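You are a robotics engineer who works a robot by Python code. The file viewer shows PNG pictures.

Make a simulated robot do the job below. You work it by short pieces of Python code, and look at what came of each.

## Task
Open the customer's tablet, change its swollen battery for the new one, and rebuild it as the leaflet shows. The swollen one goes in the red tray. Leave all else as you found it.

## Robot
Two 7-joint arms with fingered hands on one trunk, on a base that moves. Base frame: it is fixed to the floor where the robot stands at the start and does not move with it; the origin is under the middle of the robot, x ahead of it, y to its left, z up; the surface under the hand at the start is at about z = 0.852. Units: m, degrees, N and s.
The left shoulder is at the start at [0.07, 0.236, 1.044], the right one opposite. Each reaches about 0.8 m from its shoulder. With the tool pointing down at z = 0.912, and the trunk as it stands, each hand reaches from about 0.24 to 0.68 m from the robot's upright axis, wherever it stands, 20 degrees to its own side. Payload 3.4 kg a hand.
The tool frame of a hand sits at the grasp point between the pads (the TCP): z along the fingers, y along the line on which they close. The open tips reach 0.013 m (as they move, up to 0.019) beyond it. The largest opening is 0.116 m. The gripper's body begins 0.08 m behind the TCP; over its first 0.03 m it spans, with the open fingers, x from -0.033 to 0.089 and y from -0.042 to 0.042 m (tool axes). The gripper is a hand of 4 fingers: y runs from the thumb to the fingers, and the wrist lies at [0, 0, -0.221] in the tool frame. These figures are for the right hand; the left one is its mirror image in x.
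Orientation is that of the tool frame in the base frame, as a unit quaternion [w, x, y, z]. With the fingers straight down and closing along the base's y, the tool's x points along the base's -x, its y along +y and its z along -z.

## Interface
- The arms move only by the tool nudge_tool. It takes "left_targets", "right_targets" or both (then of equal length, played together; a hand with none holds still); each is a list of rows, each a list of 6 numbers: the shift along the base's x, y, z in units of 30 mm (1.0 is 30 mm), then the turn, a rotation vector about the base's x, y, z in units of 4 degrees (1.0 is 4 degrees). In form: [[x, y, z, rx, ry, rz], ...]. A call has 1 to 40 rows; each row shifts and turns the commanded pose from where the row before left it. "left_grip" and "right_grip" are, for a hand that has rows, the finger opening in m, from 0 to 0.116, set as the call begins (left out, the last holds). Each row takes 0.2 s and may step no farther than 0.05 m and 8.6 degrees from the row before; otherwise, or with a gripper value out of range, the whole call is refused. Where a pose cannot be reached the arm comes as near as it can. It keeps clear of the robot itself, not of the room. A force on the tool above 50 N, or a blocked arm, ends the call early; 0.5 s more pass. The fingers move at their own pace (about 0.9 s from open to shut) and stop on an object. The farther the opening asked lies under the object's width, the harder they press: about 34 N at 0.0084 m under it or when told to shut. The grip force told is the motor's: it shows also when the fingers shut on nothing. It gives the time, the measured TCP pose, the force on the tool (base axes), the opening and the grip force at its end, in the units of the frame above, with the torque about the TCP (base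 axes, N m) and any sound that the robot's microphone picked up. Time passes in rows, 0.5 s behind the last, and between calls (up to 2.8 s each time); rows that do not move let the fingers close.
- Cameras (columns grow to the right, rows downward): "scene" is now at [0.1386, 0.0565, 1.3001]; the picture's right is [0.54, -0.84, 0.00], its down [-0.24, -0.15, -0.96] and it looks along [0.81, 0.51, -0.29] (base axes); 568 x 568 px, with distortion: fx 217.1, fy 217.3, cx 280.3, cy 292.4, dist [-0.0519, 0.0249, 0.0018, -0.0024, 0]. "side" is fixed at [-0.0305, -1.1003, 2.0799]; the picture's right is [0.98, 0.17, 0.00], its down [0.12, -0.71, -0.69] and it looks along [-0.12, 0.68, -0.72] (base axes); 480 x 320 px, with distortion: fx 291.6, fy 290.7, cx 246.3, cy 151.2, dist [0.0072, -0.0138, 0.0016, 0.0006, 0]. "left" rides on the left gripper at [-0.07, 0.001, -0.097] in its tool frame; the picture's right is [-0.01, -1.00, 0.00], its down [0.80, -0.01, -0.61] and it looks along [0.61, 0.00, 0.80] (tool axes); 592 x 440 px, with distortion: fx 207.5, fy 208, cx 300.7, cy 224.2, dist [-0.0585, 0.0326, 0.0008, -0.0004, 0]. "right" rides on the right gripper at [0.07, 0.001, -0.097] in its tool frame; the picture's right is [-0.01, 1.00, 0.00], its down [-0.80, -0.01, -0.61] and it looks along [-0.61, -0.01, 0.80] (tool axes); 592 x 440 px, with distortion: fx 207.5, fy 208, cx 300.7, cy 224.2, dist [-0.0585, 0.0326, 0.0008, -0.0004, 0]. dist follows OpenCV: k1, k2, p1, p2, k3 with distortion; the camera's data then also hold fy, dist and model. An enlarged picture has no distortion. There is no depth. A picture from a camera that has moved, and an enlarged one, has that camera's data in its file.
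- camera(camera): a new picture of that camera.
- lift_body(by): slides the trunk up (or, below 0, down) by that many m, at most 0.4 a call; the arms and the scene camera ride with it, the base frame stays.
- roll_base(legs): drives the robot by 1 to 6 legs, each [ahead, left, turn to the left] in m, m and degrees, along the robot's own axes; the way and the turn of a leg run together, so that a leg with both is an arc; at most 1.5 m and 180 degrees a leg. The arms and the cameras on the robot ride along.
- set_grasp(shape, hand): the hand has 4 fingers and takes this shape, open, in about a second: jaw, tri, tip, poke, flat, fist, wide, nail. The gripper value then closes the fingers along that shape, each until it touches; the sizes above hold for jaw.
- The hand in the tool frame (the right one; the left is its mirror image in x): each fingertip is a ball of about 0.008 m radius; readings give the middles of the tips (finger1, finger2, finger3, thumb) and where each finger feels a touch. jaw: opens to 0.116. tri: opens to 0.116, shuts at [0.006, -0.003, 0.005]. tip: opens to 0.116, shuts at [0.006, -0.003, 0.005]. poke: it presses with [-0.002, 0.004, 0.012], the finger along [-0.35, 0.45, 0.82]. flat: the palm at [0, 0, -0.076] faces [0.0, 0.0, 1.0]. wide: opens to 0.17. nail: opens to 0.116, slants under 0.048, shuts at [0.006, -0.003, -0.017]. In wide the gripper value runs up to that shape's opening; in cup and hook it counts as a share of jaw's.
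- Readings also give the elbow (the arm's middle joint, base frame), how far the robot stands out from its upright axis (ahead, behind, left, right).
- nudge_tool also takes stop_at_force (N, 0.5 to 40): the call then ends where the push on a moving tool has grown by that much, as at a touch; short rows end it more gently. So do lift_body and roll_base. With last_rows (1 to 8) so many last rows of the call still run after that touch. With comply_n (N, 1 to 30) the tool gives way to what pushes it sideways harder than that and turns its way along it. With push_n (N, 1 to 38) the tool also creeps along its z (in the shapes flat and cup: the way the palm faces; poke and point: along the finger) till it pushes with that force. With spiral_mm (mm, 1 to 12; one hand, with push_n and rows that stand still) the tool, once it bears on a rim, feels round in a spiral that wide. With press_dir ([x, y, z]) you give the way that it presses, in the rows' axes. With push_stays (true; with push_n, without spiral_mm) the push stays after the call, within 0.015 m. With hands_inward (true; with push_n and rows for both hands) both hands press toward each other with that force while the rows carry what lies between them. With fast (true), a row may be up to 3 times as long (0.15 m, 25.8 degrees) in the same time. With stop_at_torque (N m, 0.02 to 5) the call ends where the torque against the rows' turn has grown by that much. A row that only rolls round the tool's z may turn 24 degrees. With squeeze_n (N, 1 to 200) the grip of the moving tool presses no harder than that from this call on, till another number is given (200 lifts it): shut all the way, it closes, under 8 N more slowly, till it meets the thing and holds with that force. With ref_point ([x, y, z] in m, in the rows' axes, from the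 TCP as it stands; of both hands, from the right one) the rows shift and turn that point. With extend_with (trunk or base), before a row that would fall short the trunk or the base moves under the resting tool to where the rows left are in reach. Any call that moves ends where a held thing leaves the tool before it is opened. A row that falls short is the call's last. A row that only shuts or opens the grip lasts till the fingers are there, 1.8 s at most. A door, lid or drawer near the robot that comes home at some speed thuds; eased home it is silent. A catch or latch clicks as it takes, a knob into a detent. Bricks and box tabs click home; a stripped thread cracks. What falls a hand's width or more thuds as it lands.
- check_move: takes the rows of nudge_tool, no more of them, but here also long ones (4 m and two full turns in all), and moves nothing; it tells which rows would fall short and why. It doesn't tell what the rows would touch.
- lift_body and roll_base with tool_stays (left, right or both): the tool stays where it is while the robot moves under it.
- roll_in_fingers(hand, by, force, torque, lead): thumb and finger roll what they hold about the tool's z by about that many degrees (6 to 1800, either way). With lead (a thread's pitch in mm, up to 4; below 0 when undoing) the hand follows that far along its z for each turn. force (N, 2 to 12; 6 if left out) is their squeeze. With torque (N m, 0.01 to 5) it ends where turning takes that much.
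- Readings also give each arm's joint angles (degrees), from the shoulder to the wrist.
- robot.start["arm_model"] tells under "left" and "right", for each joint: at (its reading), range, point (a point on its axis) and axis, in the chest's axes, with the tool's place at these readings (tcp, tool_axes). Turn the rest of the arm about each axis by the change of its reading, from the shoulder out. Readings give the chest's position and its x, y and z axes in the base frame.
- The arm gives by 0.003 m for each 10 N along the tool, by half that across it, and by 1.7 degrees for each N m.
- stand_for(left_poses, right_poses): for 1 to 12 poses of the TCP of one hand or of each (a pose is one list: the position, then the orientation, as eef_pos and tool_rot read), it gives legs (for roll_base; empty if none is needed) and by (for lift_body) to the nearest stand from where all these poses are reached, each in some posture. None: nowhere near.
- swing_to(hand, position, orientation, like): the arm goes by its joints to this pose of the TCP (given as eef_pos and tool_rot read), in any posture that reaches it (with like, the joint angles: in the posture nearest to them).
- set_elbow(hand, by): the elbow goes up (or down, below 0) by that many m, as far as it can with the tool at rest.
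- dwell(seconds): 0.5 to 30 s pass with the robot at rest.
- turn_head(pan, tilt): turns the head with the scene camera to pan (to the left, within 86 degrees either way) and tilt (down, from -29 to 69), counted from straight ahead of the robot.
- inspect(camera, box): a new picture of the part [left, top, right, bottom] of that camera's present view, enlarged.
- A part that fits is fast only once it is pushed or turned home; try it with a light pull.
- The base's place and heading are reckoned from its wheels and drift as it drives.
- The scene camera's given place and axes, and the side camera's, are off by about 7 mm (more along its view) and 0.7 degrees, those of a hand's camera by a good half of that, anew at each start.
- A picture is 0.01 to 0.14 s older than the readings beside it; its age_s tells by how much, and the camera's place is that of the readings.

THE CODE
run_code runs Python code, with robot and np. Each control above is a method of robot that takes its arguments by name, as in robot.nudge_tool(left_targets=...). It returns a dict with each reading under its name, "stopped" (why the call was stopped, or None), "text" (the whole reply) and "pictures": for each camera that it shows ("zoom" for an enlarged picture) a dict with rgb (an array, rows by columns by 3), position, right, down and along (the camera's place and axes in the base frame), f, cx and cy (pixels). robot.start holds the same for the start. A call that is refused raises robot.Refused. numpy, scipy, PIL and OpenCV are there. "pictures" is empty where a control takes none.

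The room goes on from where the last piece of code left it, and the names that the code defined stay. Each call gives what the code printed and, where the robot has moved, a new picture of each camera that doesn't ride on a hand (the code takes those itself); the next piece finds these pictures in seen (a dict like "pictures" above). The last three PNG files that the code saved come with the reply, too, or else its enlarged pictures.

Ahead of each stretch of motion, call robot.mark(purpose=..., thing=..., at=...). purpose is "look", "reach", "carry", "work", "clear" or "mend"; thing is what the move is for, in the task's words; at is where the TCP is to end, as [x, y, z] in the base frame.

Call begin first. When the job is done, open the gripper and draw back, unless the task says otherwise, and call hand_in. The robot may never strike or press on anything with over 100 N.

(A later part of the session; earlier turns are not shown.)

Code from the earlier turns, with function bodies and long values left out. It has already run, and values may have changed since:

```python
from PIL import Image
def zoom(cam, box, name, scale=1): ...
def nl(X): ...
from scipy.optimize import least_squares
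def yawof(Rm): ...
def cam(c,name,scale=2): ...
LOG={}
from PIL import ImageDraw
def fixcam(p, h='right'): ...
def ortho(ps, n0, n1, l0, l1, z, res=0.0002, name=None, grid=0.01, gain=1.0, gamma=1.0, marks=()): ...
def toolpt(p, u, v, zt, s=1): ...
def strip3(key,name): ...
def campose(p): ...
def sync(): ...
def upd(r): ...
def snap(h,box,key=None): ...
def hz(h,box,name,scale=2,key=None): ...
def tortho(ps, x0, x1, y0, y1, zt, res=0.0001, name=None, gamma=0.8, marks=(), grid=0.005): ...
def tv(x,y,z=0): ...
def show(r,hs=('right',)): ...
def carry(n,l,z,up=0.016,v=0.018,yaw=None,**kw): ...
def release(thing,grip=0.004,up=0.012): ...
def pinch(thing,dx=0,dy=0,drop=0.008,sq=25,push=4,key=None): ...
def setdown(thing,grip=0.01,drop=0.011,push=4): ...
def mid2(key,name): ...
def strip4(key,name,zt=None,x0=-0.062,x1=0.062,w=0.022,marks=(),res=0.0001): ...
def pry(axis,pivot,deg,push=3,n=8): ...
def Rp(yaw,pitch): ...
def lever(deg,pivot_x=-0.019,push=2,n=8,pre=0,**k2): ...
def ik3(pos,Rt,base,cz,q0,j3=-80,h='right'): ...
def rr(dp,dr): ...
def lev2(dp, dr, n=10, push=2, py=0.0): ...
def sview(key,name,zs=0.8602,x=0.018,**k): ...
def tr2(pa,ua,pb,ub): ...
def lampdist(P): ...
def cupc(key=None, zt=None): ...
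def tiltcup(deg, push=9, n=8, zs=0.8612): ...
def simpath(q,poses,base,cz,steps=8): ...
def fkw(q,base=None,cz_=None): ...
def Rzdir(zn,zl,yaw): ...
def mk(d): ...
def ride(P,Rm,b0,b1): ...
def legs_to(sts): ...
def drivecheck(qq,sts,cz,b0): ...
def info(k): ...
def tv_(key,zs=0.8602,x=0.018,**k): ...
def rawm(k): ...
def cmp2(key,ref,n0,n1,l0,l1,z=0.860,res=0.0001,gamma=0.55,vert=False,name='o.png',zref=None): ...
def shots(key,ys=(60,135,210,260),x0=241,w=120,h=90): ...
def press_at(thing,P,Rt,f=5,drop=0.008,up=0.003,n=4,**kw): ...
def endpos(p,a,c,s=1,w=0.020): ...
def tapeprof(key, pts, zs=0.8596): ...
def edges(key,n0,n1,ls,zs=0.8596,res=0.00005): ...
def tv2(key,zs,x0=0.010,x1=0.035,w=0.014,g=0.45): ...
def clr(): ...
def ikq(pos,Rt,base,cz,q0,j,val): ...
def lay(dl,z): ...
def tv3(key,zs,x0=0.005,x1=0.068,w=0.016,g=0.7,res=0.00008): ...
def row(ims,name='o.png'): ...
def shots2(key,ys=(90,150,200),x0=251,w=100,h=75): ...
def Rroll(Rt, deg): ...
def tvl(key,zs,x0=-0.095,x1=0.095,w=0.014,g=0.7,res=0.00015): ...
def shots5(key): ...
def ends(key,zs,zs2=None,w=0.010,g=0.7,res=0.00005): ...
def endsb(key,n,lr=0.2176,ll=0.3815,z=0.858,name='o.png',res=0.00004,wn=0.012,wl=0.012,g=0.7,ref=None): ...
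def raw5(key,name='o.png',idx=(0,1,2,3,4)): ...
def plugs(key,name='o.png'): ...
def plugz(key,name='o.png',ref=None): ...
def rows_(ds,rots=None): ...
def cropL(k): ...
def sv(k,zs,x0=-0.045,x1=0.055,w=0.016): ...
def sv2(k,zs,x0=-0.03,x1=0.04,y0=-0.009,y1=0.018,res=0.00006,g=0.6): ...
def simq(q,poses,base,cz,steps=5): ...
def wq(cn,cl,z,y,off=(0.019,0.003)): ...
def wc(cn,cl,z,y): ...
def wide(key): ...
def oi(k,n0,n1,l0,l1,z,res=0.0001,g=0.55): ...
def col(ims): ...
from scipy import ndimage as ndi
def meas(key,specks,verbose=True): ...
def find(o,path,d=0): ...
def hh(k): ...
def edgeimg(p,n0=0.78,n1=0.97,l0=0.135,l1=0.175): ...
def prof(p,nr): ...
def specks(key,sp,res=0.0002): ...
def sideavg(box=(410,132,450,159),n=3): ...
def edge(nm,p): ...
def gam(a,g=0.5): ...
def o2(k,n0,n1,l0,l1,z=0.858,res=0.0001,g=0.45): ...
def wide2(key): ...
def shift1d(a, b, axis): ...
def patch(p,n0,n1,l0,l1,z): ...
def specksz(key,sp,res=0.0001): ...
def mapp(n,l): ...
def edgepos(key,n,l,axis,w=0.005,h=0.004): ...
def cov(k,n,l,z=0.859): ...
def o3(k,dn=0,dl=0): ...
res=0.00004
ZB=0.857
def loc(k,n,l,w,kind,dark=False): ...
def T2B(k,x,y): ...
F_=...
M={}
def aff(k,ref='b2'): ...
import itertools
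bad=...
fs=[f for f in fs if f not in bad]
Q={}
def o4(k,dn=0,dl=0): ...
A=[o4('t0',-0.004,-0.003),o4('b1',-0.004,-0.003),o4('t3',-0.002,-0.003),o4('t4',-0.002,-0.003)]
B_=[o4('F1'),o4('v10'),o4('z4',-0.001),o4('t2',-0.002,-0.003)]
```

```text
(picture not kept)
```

```python
import os,glob,inspect
fs=sorted(glob.glob('*.png'),key=os.path.getmtime)
g=globals()
print(list(LOG.keys())[:330])
p=cam('scene','a.png',2)
p=cam('right','b.png',2)
p=cam('side','c.png',2)
```

```text
['cup1', 'cup2', 'cup3', 'cup4', 'h1', 'h2', 'cup5', 'h3', 'c1', 'c2', 'cup6', 'o1', 'o1z', 't0', 'b1', 't1', 'b2', 'b3', 'b4', 'b5', 'b6', 'b7', 'b8', 'b9', 'x1', 'x1f', 't2', 't3', 'x2', 'x3', 'x4', 'x5', 'x6', 'x7', 'f1', 'f2', 'f3', 'f4', 'g1', 'f5', 'g2', 'g3', 'g4', 'l1', 'l2', 'l3', 'l4', 'l5', 'l6', 'l7', 'l8', 'l9', 'l10', 'l11', 'l12', 'l13', 'l14', 'l15', 'l16', 'l17', 'l18', 't4', 's1', 's2', 's3', 's4', 's5', 's6', 's7', 's8', 's9', 's10', 's11', 's12', 's12m', 's13', 's14', 's15', 's15m', 's16m', 's16', 's17m', 's18', 's18m', 's19', 's20', 's21', 'n1', 'n2', 'n2m', 'n3', 'n3m', 'n4', 'n4m', 'n5', 'n6m', 'n7', 'k1', 'k2', 'k2m', 'k3m', 'k4', 'k4m', 'k5', 'k6', 'k6m', 'k7', 'k7m', 'k8', 'k8m', 'k9', 'k9m', 'k10', 'k10z', 'k11', 'k11z', 'k12', 'k12z', 'k13', 'k13z', 'k14', 'k14z', 'k15', 'k15z', 'k16', 'k17', 'k18', 'k19', 'k20', 'k21', 'k22', 'k23', 'k24', 'B1', 'cup7', 'cup8', 'cup9', 'cup10', 'cup11', 'cup12', 'cup13', 'B2', 'B3', 'nb1', 'nb2', 'nb3', 'nb4', 'nb4t', 'nb5', 'nb6', 'nb7', 'nb8', 'u1', 'u2', 'u3', 'u4', 'u4t', 'u5', 'u6', 'u7', 'u8', 'u9', 'u10', 'u11', 'u12', 'v1', 'v2', 'v3', 'v3t', 'v4', 'v5', 'v6', 'v7', 'v8', 'v9', 'v10', 'w1', 'w2', 'w3', 'w3t', 'w4', 'w5', 'w6', 'w7', 'w8', 'w9', 'w10', 'w11', 'w12', 'w13', 'w14', 'd1', 'd2', 'd3', 'd4', 'd5', 'd6', 'd7', 'd8', 'd9',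 'd10', 'd11', 'e1', 'e2', 'e3', 'e4', 'e5', 'e6', 'e7', 'e8', 'e9', 'e10', 'h1_', 'h2_', 'h3_', 'h4_', 'h5_', 'h6_', 'h7_', 'h8_', 'h9_', 'h10_', 'h11_', 'y1', 'y2', 'y3', 'y4', 'y5', 'y6', 'y7', 'y8', 'y9', 'y10', 'y11', 'y12', 'y13', 'y14', 'y15', 'y15z', 'y16', 'y16z', 'y17', 'y17z', 'y18', 'y18z', 'y19', 'y19z', 'y20', 'y20z', 'y21', 'y21z', 'y22', 'y22z', 'y23', 'y23z', 'y24', 'y24z', 'y25', 'y25z', 'y26', 'y26z', 'y27', 'y27z', 'y28', 'y28z', 'z1', 'z2', 'z3', 'z4', 'z4z', 'z5', 'z6', 'z7', 'z8', 'z9', 'z10', 'z11', 'z12', 'F1', 'C1', 'C2', 'C3', 'C4', 'C5', 'C6', 'C7', 'C8', 'C9', 'C10', 'C11', 'C12', 'C13', 'C14', 'C15', 'C16', 'C17', 'C18', 'C19', 'C20', 'C21', 'C22', 'C23', 'C24', 'C25', 'D1', 'D2']
at 888 s; pictures: a.png, b.png, c.png
```

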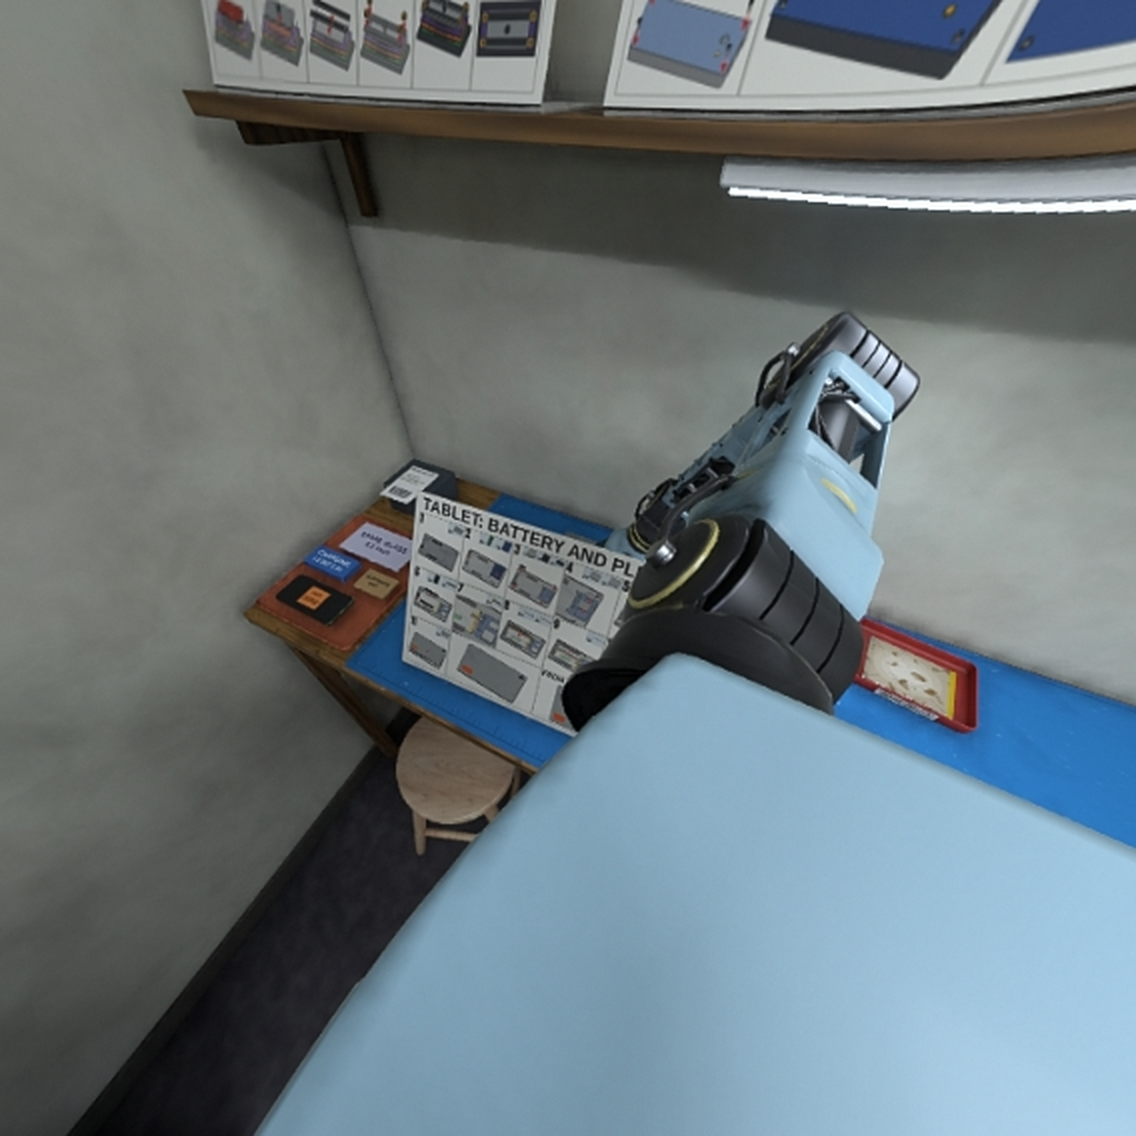

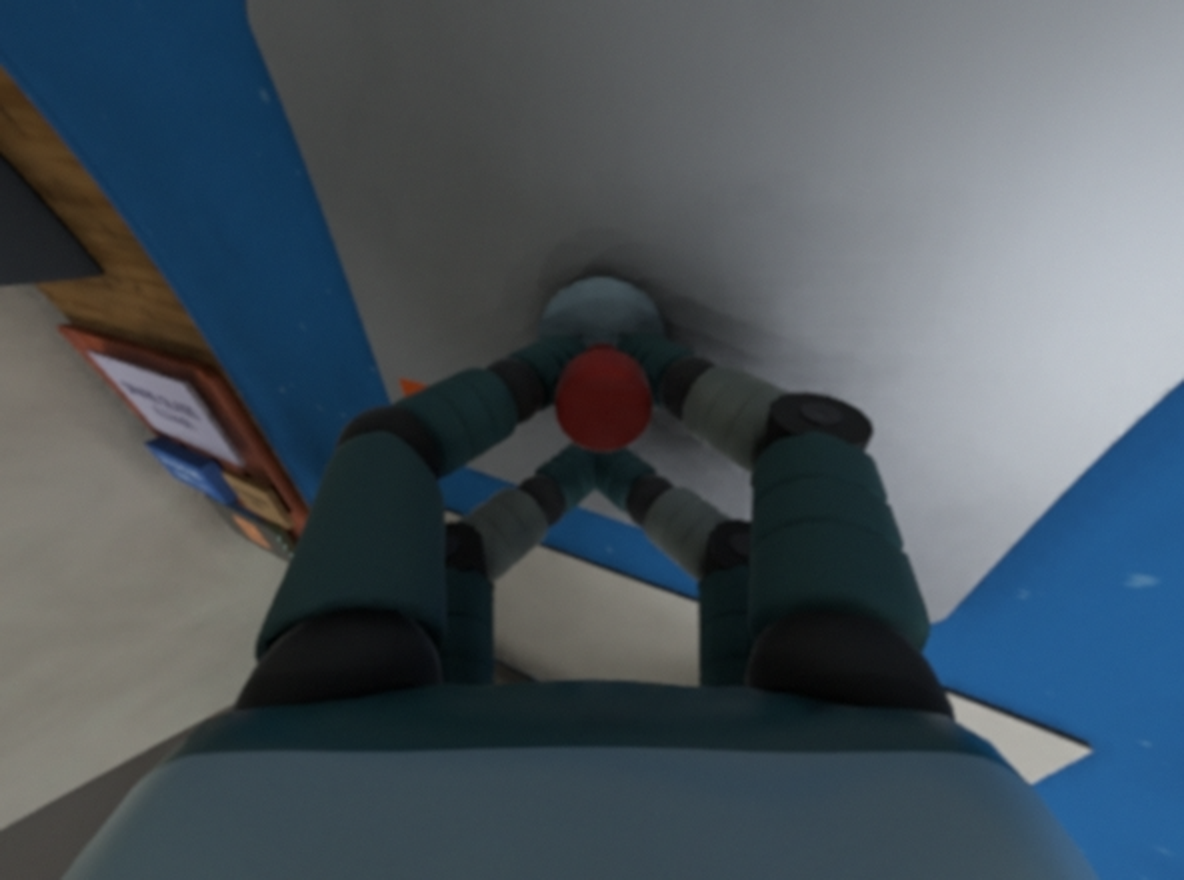

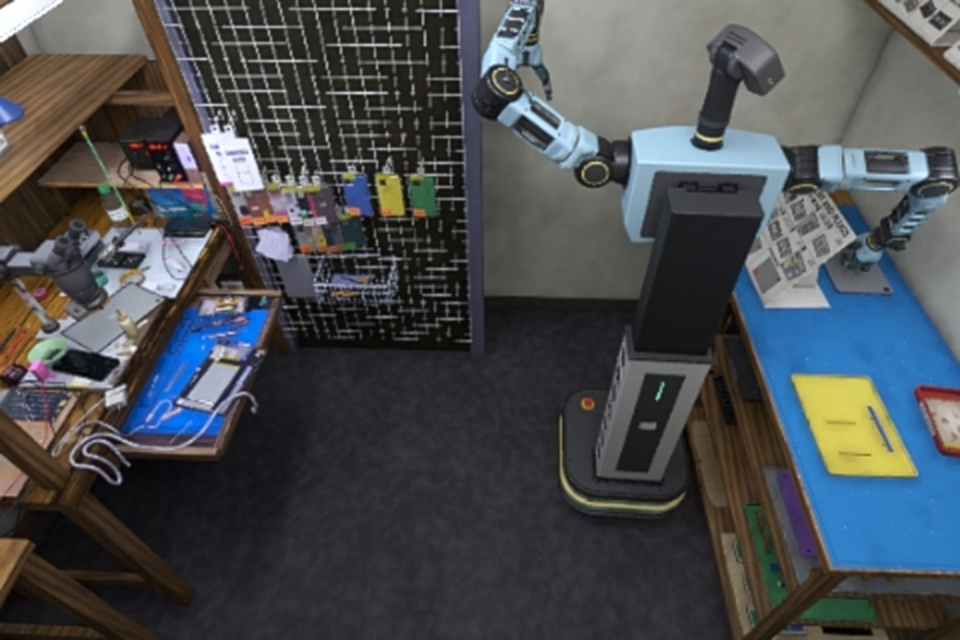

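```python
p=zoom('scene',[195,235,335,375],'a.png',2)
print(p['rgb'].shape)
p=zoom('scene',[195,300,275,360],'b.png',2)
pics=[(k,v) for k,v in g.items() if isinstance(v,dict) and 'rgb' in v]
for k,v in pics: print(k,v['rgb'].shape,np.round(v['position'],2),round(v['f']))
for k,v in g.items():
    if isinstance(v,(list,tuple)) and len(v) and isinstance(v[0],dict) and 'rgb' in v[0]: print('list',k,len(v),np.round(v[0]['position'],2),round(v[0]['f']))
```

```text
(568, 568, 3)
pa (320, 480, 3) [-0.03 -1.1   2.08] 929
pb (320, 480, 3) [-0.03 -1.1   2.08] 1033
ps0 (320, 480, 3) [-0.03 -1.1   2.08] 292
p1 (568, 568, 3) [0.32 0.08 1.48] 2460
p2 (568, 568, 3) [ 0.31 -0.03  1.48] 217
p3 (320, 480, 3) [-0.03 -1.1   2.08] 3094
pl (568, 568, 3) [0.14 0.06 1.3 ] 672
pe (568, 568, 3) [0.3  0.15 1.48] 931
pm (320, 480, 3) [-0.03 -1.1   2.08] 3496
p (568, 568, 3) [0.3  0.15 1.53] 1530
pz1 (444, 592, 3) [0.84 0.26 1.  ] 544
pz2 (444, 592, 3) [0.84 0.26 1.  ] 1180
pc (320, 480, 3) [-0.03 -1.1   2.08] 292
pd (320, 480, 3) [-0.03 -1.1   2.08] 4344
ps_ (568, 568, 3) [0.3  0.15 1.57] 217
pn (440, 592, 3) [0.87 0.42 0.98] 208
po (568, 568, 3) [0.3  0.15 1.48] 217
p_ (444, 592, 3) [0.77 0.36 0.95] 1009
z1 (568, 568, 3) [0.3  0.15 1.48] 1221
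z2 (568, 568, 3) [0.3  0.15 1.48] 1226
pnow (320, 480, 3) [-0.03 -1.1   2.08] 3437
pa_ (320, 480, 3) [-0.03 -1.1   2.08] 3865
pb_ (320, 480, 3) [-0.03 -1.1   2.08] 3865
p19 (320, 480, 3) [-0.03 -1.1   2.08] 2904
pn2 (320, 480, 3) [-0.03 -1.1   2.08] 3437
pp (320, 480, 3) [-0.03 -1.1   2.08] 3437
pn3 (320, 480, 3) [-0.03 -1.1   2.08] 3437
s1_ (320, 480, 3) [-0.03 -1.1   2.08] 2896
s2_ (320, 480, 3) [-0.03 -1.1   2.08] 2896
list pr 2 [0.9  0.02 0.95] 739
at 888 s; pictures: a.png, b.png
```

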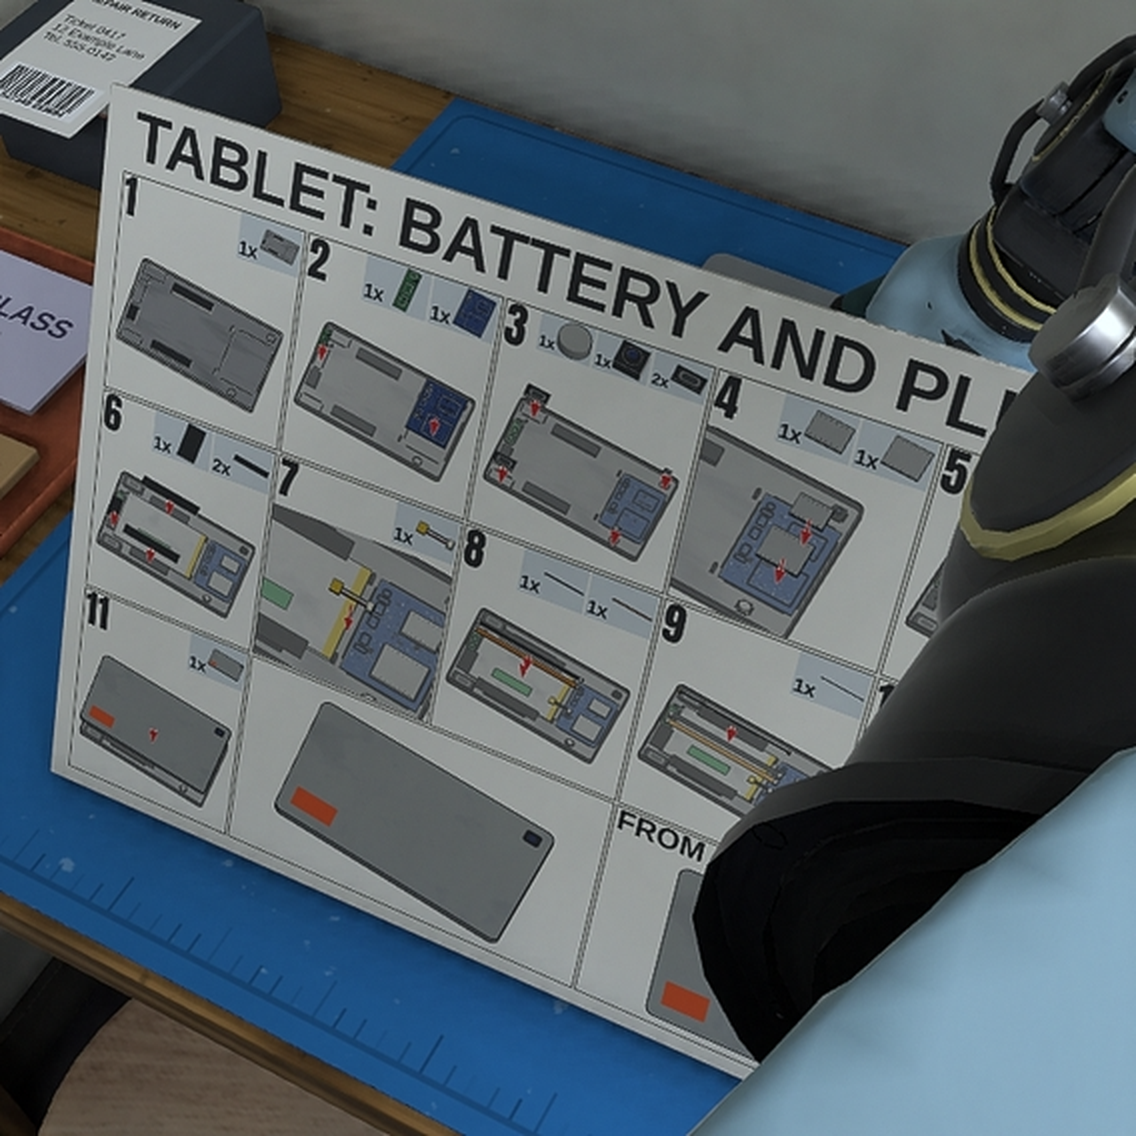

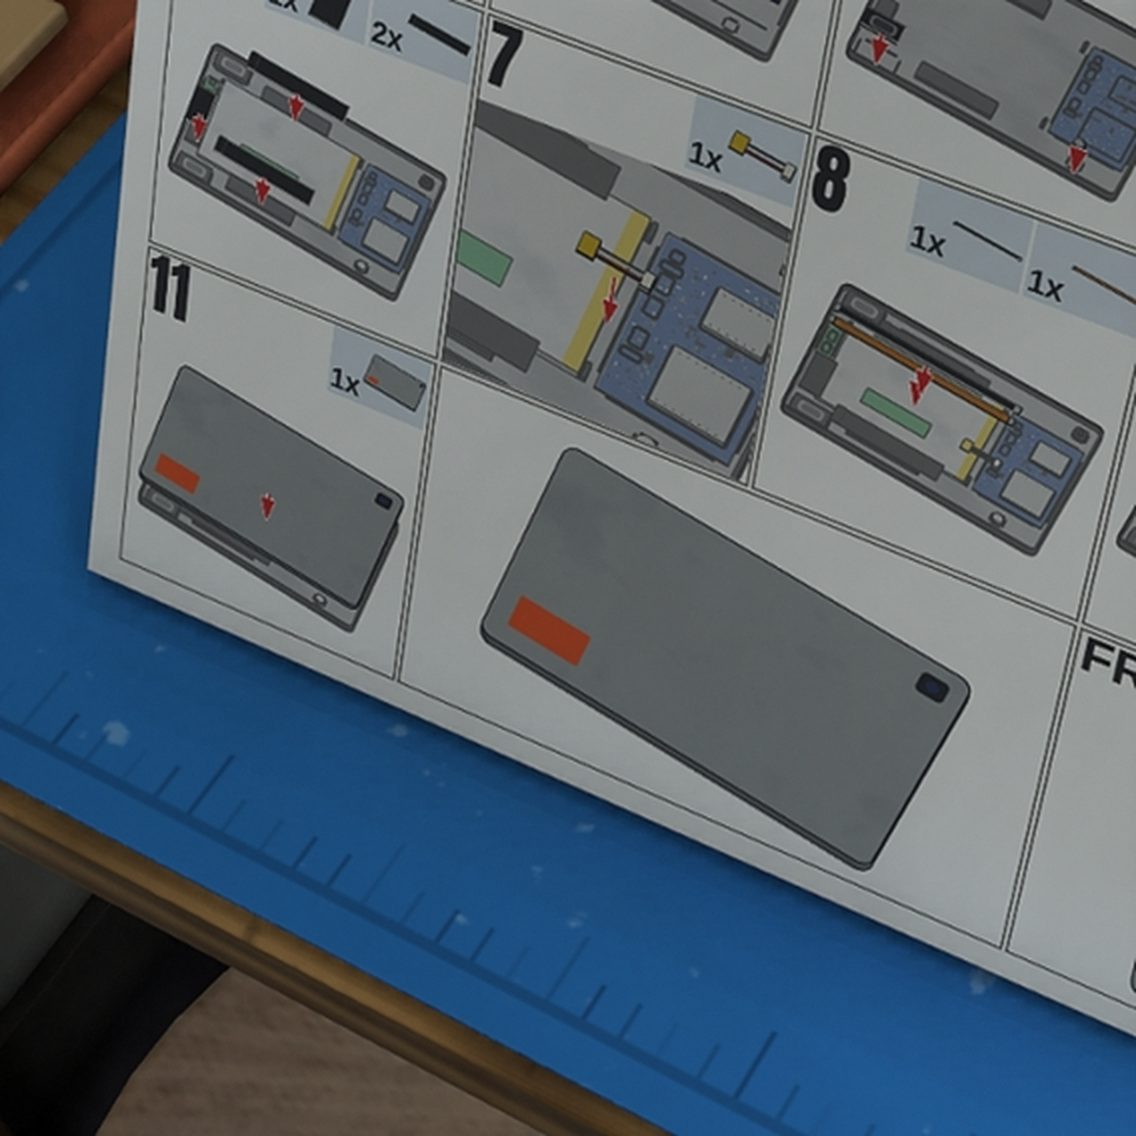

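```python
import linecache,re
ks=[k for k in linecache.cache if k.startswith('code') or 'code' in k[:8]]
print(len(ks),ks[:3],ks[-3:])
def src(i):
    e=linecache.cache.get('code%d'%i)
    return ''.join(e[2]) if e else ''
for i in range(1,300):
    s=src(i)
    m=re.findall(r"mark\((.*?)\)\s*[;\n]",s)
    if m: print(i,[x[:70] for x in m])
```

```text
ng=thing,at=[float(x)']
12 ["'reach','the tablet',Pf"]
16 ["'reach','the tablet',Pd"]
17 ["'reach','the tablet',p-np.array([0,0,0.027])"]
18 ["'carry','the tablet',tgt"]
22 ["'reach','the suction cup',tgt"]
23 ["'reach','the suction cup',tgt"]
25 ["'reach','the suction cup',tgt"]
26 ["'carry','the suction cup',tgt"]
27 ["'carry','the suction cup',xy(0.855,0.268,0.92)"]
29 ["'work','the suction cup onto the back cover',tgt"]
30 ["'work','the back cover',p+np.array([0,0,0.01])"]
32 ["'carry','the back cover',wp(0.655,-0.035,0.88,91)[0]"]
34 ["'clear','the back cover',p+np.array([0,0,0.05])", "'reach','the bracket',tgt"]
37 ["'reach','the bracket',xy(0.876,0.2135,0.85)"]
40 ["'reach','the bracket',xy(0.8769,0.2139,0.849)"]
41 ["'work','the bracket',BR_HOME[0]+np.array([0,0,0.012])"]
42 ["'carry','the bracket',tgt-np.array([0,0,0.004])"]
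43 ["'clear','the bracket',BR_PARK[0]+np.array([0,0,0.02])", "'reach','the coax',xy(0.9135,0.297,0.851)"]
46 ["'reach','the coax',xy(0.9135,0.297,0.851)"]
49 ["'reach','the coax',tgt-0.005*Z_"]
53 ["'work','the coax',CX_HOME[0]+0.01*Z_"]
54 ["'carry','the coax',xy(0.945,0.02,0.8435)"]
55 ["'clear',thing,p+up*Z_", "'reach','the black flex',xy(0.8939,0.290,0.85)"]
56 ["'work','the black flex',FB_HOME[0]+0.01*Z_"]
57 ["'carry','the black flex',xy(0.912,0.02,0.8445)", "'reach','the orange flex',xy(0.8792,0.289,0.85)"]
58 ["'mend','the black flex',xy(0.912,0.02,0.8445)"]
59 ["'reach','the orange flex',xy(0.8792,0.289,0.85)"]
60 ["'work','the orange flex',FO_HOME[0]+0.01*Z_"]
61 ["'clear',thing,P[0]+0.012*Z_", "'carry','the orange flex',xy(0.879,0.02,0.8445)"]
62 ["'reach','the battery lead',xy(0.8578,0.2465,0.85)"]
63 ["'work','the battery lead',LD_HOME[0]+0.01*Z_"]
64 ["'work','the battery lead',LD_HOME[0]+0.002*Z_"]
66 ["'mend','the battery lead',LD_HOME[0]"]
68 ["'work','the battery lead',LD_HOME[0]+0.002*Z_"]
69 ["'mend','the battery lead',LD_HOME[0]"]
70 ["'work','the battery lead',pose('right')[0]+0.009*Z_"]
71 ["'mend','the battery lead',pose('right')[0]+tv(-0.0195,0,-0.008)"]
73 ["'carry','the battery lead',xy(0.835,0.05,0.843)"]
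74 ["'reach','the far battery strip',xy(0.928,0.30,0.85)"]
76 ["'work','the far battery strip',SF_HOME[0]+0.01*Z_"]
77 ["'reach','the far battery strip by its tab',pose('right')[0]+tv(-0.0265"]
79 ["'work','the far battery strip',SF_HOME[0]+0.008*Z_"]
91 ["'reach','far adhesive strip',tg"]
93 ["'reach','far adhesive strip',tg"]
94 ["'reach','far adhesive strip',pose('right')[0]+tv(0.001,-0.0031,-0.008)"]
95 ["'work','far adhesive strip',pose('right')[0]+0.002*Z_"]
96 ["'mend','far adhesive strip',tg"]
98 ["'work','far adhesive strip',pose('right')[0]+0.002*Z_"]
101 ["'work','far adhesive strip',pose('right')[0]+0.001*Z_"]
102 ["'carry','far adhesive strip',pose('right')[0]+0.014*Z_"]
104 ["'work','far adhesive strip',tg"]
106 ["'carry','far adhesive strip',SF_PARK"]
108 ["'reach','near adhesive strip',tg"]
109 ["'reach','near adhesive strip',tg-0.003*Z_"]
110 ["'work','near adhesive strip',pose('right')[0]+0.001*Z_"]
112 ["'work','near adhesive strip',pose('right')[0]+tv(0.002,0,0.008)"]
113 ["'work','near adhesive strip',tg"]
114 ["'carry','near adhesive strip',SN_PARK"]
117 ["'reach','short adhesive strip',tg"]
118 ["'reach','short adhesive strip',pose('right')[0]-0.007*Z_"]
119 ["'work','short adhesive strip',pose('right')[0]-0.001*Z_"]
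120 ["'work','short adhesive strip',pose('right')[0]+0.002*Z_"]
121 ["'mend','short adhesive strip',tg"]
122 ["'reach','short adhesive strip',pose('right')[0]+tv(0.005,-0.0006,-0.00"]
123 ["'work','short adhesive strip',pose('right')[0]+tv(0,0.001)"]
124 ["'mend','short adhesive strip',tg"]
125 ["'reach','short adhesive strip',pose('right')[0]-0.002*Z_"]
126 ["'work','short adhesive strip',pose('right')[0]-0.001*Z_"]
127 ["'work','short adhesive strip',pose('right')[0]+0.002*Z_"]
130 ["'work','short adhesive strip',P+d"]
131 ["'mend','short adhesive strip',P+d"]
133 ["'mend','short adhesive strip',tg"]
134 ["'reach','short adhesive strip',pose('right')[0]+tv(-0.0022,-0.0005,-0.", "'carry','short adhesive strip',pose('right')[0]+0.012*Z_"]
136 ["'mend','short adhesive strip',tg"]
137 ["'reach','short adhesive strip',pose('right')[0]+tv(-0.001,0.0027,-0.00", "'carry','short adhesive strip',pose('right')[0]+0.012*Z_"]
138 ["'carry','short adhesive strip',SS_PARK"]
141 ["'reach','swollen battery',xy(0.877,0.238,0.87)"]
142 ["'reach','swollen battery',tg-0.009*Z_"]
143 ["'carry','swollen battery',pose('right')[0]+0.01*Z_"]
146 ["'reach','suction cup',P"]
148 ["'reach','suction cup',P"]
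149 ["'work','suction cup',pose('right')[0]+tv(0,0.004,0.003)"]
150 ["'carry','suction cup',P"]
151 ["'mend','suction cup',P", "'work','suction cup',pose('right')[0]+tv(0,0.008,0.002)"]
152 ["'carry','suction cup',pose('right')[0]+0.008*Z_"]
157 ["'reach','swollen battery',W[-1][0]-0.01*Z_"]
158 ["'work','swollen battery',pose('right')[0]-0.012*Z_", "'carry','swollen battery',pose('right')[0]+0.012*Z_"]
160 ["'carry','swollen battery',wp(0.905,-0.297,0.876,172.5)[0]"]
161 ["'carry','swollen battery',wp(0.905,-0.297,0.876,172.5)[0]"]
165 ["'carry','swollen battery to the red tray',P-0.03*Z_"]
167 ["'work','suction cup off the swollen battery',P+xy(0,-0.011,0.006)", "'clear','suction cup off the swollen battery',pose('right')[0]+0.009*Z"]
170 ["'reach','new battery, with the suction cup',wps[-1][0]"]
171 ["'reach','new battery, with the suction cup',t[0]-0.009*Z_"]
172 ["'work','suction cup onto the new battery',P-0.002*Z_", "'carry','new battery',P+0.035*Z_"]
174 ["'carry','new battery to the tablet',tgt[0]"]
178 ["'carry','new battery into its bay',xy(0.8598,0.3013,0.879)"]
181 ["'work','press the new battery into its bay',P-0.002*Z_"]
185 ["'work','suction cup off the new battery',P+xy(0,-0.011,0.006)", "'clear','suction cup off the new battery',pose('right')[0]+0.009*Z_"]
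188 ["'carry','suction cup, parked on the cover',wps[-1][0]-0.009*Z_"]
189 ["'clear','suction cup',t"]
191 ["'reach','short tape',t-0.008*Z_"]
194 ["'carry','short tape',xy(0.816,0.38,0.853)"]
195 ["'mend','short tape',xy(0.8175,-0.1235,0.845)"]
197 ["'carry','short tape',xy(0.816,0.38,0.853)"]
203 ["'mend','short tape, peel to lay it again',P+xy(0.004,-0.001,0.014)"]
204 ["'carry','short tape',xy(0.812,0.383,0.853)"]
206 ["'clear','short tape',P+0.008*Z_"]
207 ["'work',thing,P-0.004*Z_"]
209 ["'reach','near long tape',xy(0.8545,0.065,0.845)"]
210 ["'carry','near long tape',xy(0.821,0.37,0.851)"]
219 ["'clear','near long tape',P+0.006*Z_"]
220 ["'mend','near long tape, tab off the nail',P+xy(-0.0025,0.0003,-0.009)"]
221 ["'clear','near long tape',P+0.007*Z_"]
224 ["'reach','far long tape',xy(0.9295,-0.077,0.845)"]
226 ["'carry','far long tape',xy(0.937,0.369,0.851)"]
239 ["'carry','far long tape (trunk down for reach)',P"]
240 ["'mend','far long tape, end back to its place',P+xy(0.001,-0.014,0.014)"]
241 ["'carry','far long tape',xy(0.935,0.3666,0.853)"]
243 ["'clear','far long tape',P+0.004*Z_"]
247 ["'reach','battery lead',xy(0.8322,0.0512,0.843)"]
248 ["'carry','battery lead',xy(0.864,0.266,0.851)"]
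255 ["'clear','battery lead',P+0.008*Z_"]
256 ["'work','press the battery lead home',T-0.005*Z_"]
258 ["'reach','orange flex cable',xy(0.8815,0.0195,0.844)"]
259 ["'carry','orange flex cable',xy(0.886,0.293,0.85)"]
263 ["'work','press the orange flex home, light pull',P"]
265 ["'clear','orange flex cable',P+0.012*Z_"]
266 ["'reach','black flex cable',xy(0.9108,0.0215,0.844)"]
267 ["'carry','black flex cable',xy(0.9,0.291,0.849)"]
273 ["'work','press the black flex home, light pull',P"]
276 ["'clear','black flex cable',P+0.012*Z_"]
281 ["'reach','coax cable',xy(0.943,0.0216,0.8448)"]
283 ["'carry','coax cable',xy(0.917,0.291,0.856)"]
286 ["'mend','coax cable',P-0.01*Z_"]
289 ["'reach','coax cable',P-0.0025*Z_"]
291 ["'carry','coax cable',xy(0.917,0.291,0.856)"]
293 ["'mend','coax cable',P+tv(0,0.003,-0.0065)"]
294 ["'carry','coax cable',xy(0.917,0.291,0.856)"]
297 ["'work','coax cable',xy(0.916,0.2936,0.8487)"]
at 888 s; pictures: none, as the robot has not moved
```

```python
for k in ['t0','t1','t2','t3','t4','F1','B1','B2','B3','o1','o1z','v10','n1']:
    v=LOG[k];v=v if isinstance(v,list) else [v]
    print(k,len(v),nl(fixcam(v[0])['position']).round(3),round(v[0]['f']))
o2('t0',0.785,0.965,0.14,0.41,z=0.858,res=0.00018,g=0.55).save('a.png')
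o2('F1',0.785,0.965,0.14,0.41,z=0.858,res=0.00018,g=0.55).save('b.png')
```

```text
t0 12 [0.945 0.254 1.059] 1055
t1 12 [0.945 0.209 0.985] 1058
t2 9 [0.912 0.228 0.974] 1066
t3 9 [0.91  0.205 0.994] 1066
t4 16 [0.922 0.233 0.982] 1067
F1 12 [0.948 0.215 1.114] 991
B1 12 [0.88  0.314 0.997] 794
B2 9 [0.93  0.3   0.992] 796
B3 6 [ 0.955 -0.307  1.006] 596
o1 1 [0.945 0.254 1.059] 208
o1z 1 [0.945 0.254 1.059] 398
v10 8 [0.815 0.229 0.95 ] 994
n1 4 [0.821 0.292 0.953] 982
at 888 s; pictures: a.png, b.png
```

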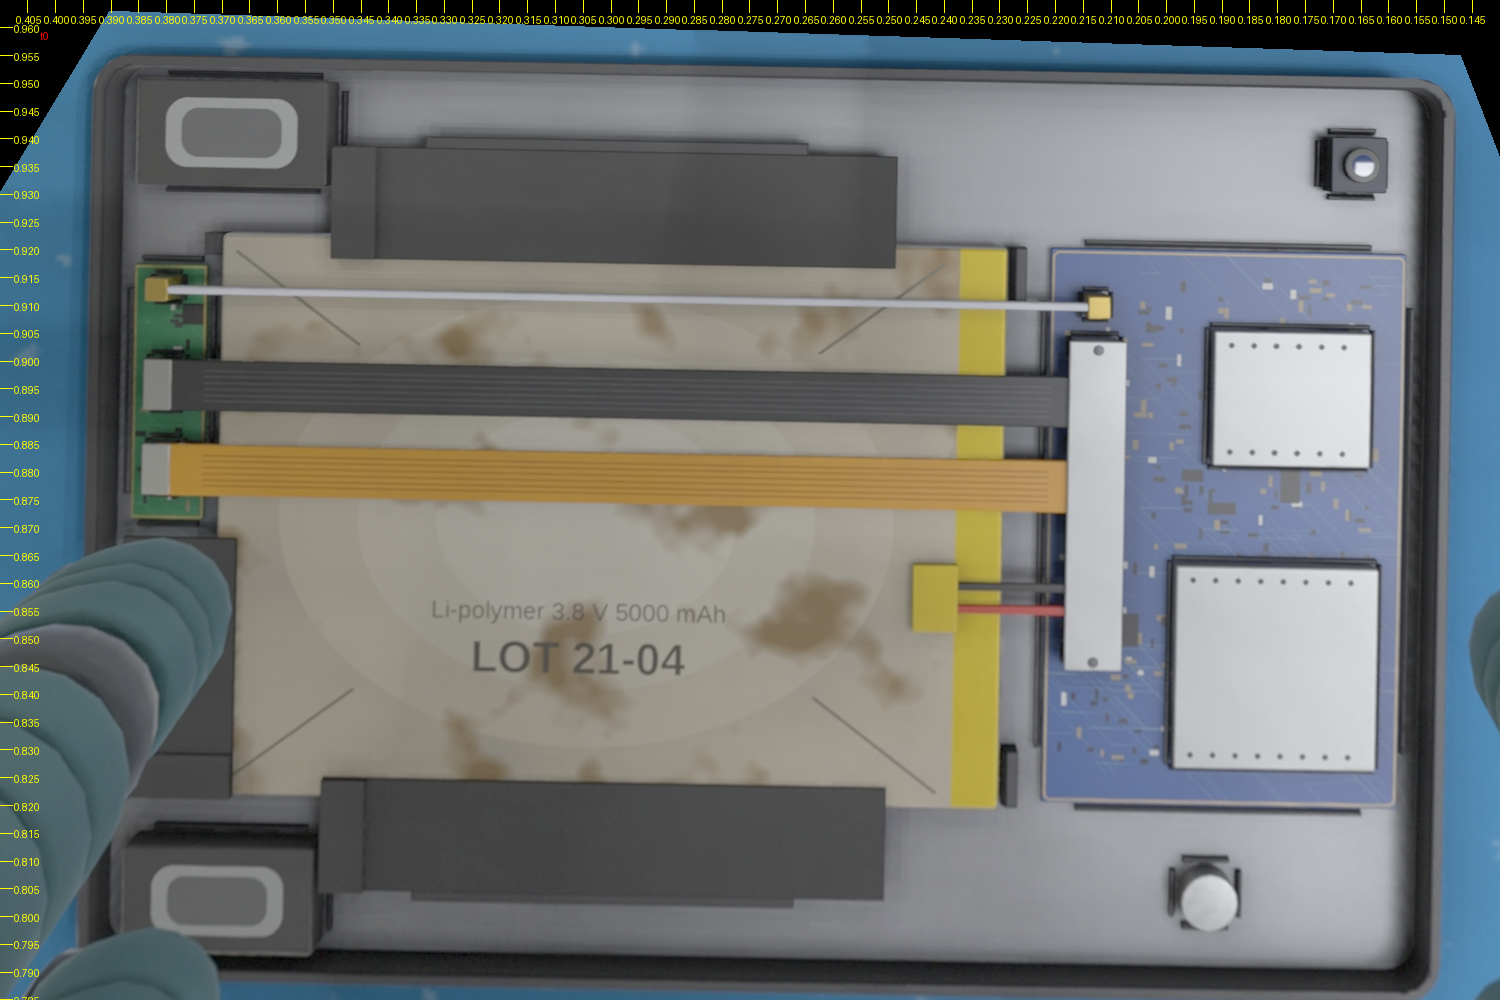

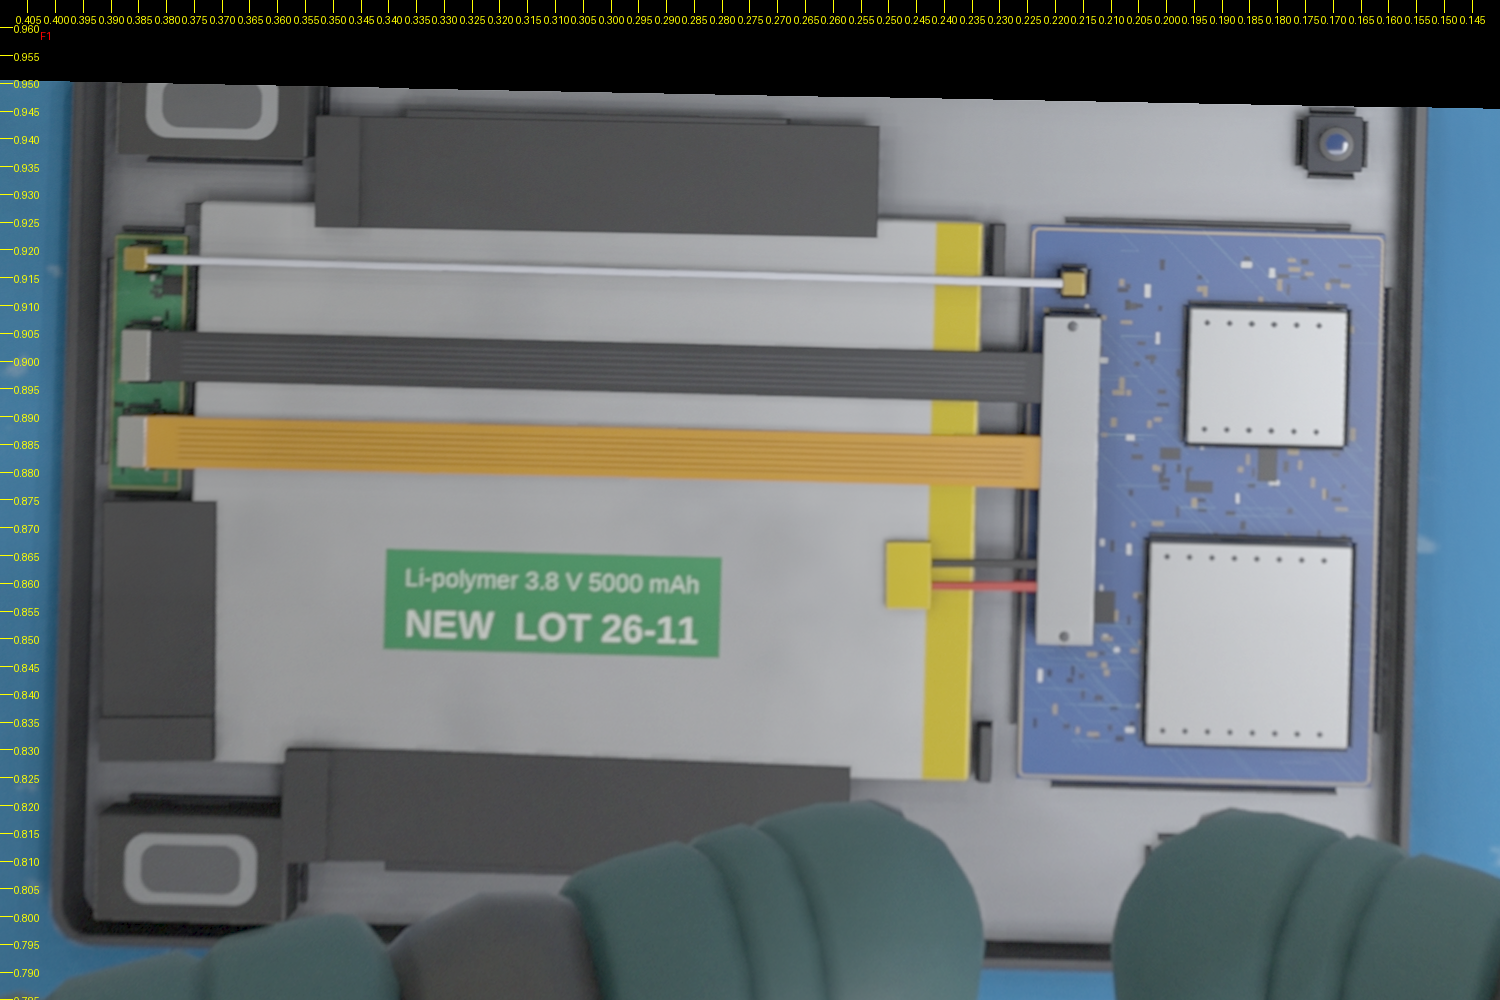

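```python
def mosaic(k,sc=2.0,box=(200,0,400,360)):
    v=LOG[k];v=v if isinstance(v,list) else [v]
    best=v[0];P,Rm=best['pose']
    q=fixcam(best)
    # virtual camera = base hand camera axes
    return v
for k in ['n1','n2','n2m','n3','n3m','n4','n4m','n5','n6m','n7','v1','v2','v3','v3t','v4','v5','v6','v7','v8','v9','v10','w1','w2']:
    v=LOG[k];v=v if isinstance(v,list) else [v]
    P,Rm=v[0]['pose'];print(k,len(v),nl(P).round(4),round(yawof(Rm),1),nl(Rm[:,2]).round(2),'cam',nl(fixcam(v[0])['position']).round(3))
ims=[o2(k,0.79,0.84,0.24,0.40,z=0.858,res=0.00012,g=0.5) for k in ['n1','v8','v9']]
col(ims).save('a.png')
ims=[o2(k,0.79,0.84,0.24,0.40,z=0.858,res=0.00012,g=0.5) for k in ['v10','t4','F1']]
col(ims).save('b.png')
```

```text
n1 4 [0.8229 0.3662 0.8576] 89.7 [-0.    0.05 -1.  ] cam [0.821 0.292 0.953]
n2 4 [0.8231 0.3676 0.8503] 89.1 [ 0.    0.05 -1.  ] cam [0.82  0.294 0.946]
n2m 2 [0.8231 0.3676 0.8503] 89.1 [ 0.    0.05 -1.  ] cam [0.82  0.294 0.946]
n3 4 [0.8221 0.3668 0.8512] 88.6 [-0.07 -0.08 -0.99] cam [0.826 0.307 0.956]
n3m 2 [0.8221 0.3668 0.8512] 88.6 [-0.07 -0.08 -0.99] cam [0.826 0.307 0.956]
n4 4 [0.8237 0.3663 0.8511] 88.3 [-0.08 -0.14 -0.99] cam [0.829 0.312 0.959]
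n4m 2 [0.8237 0.3663 0.8511] 88.3 [-0.08 -0.14 -0.99] cam [0.829 0.312 0.959]
n5 4 [0.8235 0.3647 0.8585] 88.3 [-0.08 -0.14 -0.99] cam [0.828 0.311 0.967]
n6m 2 [0.8236 0.305  0.9447] 89.0 [-0.01 -0.04 -1.  ] cam [0.822 0.24  1.047]
n7 4 [0.8545 0.0646 0.8522] 88.5 [ 0.01  0.05 -1.  ] cam [ 0.85  -0.009  0.948]
v1 4 [0.8539 0.065  0.85  ] 88.2 [ 0.    0.06 -1.  ] cam [ 0.85  -0.009  0.945]
v2 1 [0.8557 0.011  0.9572] 88.2 [ 0.01  0.05 -1.  ] cam [ 0.851 -0.063  1.053]
v3 1 [0.8226 0.3316 0.934 ] 88.3 [ 0.    0.05 -1.  ] cam [0.819 0.258 1.029]
v3t 6 [0.8226 0.3316 0.934 ] 88.3 [ 0.    0.05 -1.  ] cam [0.819 0.258 1.029]
v4 8 [0.8204 0.3316 0.9163] 88.9 [-0.    0.05 -1.  ] cam [0.818 0.258 1.012]
v5 8 [0.8203 0.3503 0.8993] 88.3 [ 0.    0.05 -1.  ] cam [0.816 0.277 0.995]
v6 8 [0.8207 0.3704 0.8684] 89.1 [ 0.    0.05 -1.  ] cam [0.818 0.297 0.964]
v7 8 [0.8197 0.3732 0.8609] 89.1 [ 0.    0.05 -1.  ] cam [0.817 0.3   0.957]
v8 8 [0.8184 0.3731 0.8517] 89.2 [ 0.    0.05 -1.  ] cam [0.816 0.3   0.948]
v9 8 [0.8169 0.374  0.8573] 89.2 [ 0.    0.05 -1.  ] cam [0.814 0.301 0.953]
v10 8 [0.8191 0.2967 0.8504] 88.1 [ 0. -0. -1.] cam [0.815 0.229 0.95 ]
w1 4 [ 0.9298 -0.0777  0.8514] 2.8 [ 0.05  0.   -1.  ] cam [ 0.856 -0.079  0.947]
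w2 1 [ 0.8765 -0.0782  0.9547] 3.0 [ 0.05  0.   -1.  ] cam [ 0.803 -0.081  1.05 ]
at 888 s; pictures: a.png, b.png
```

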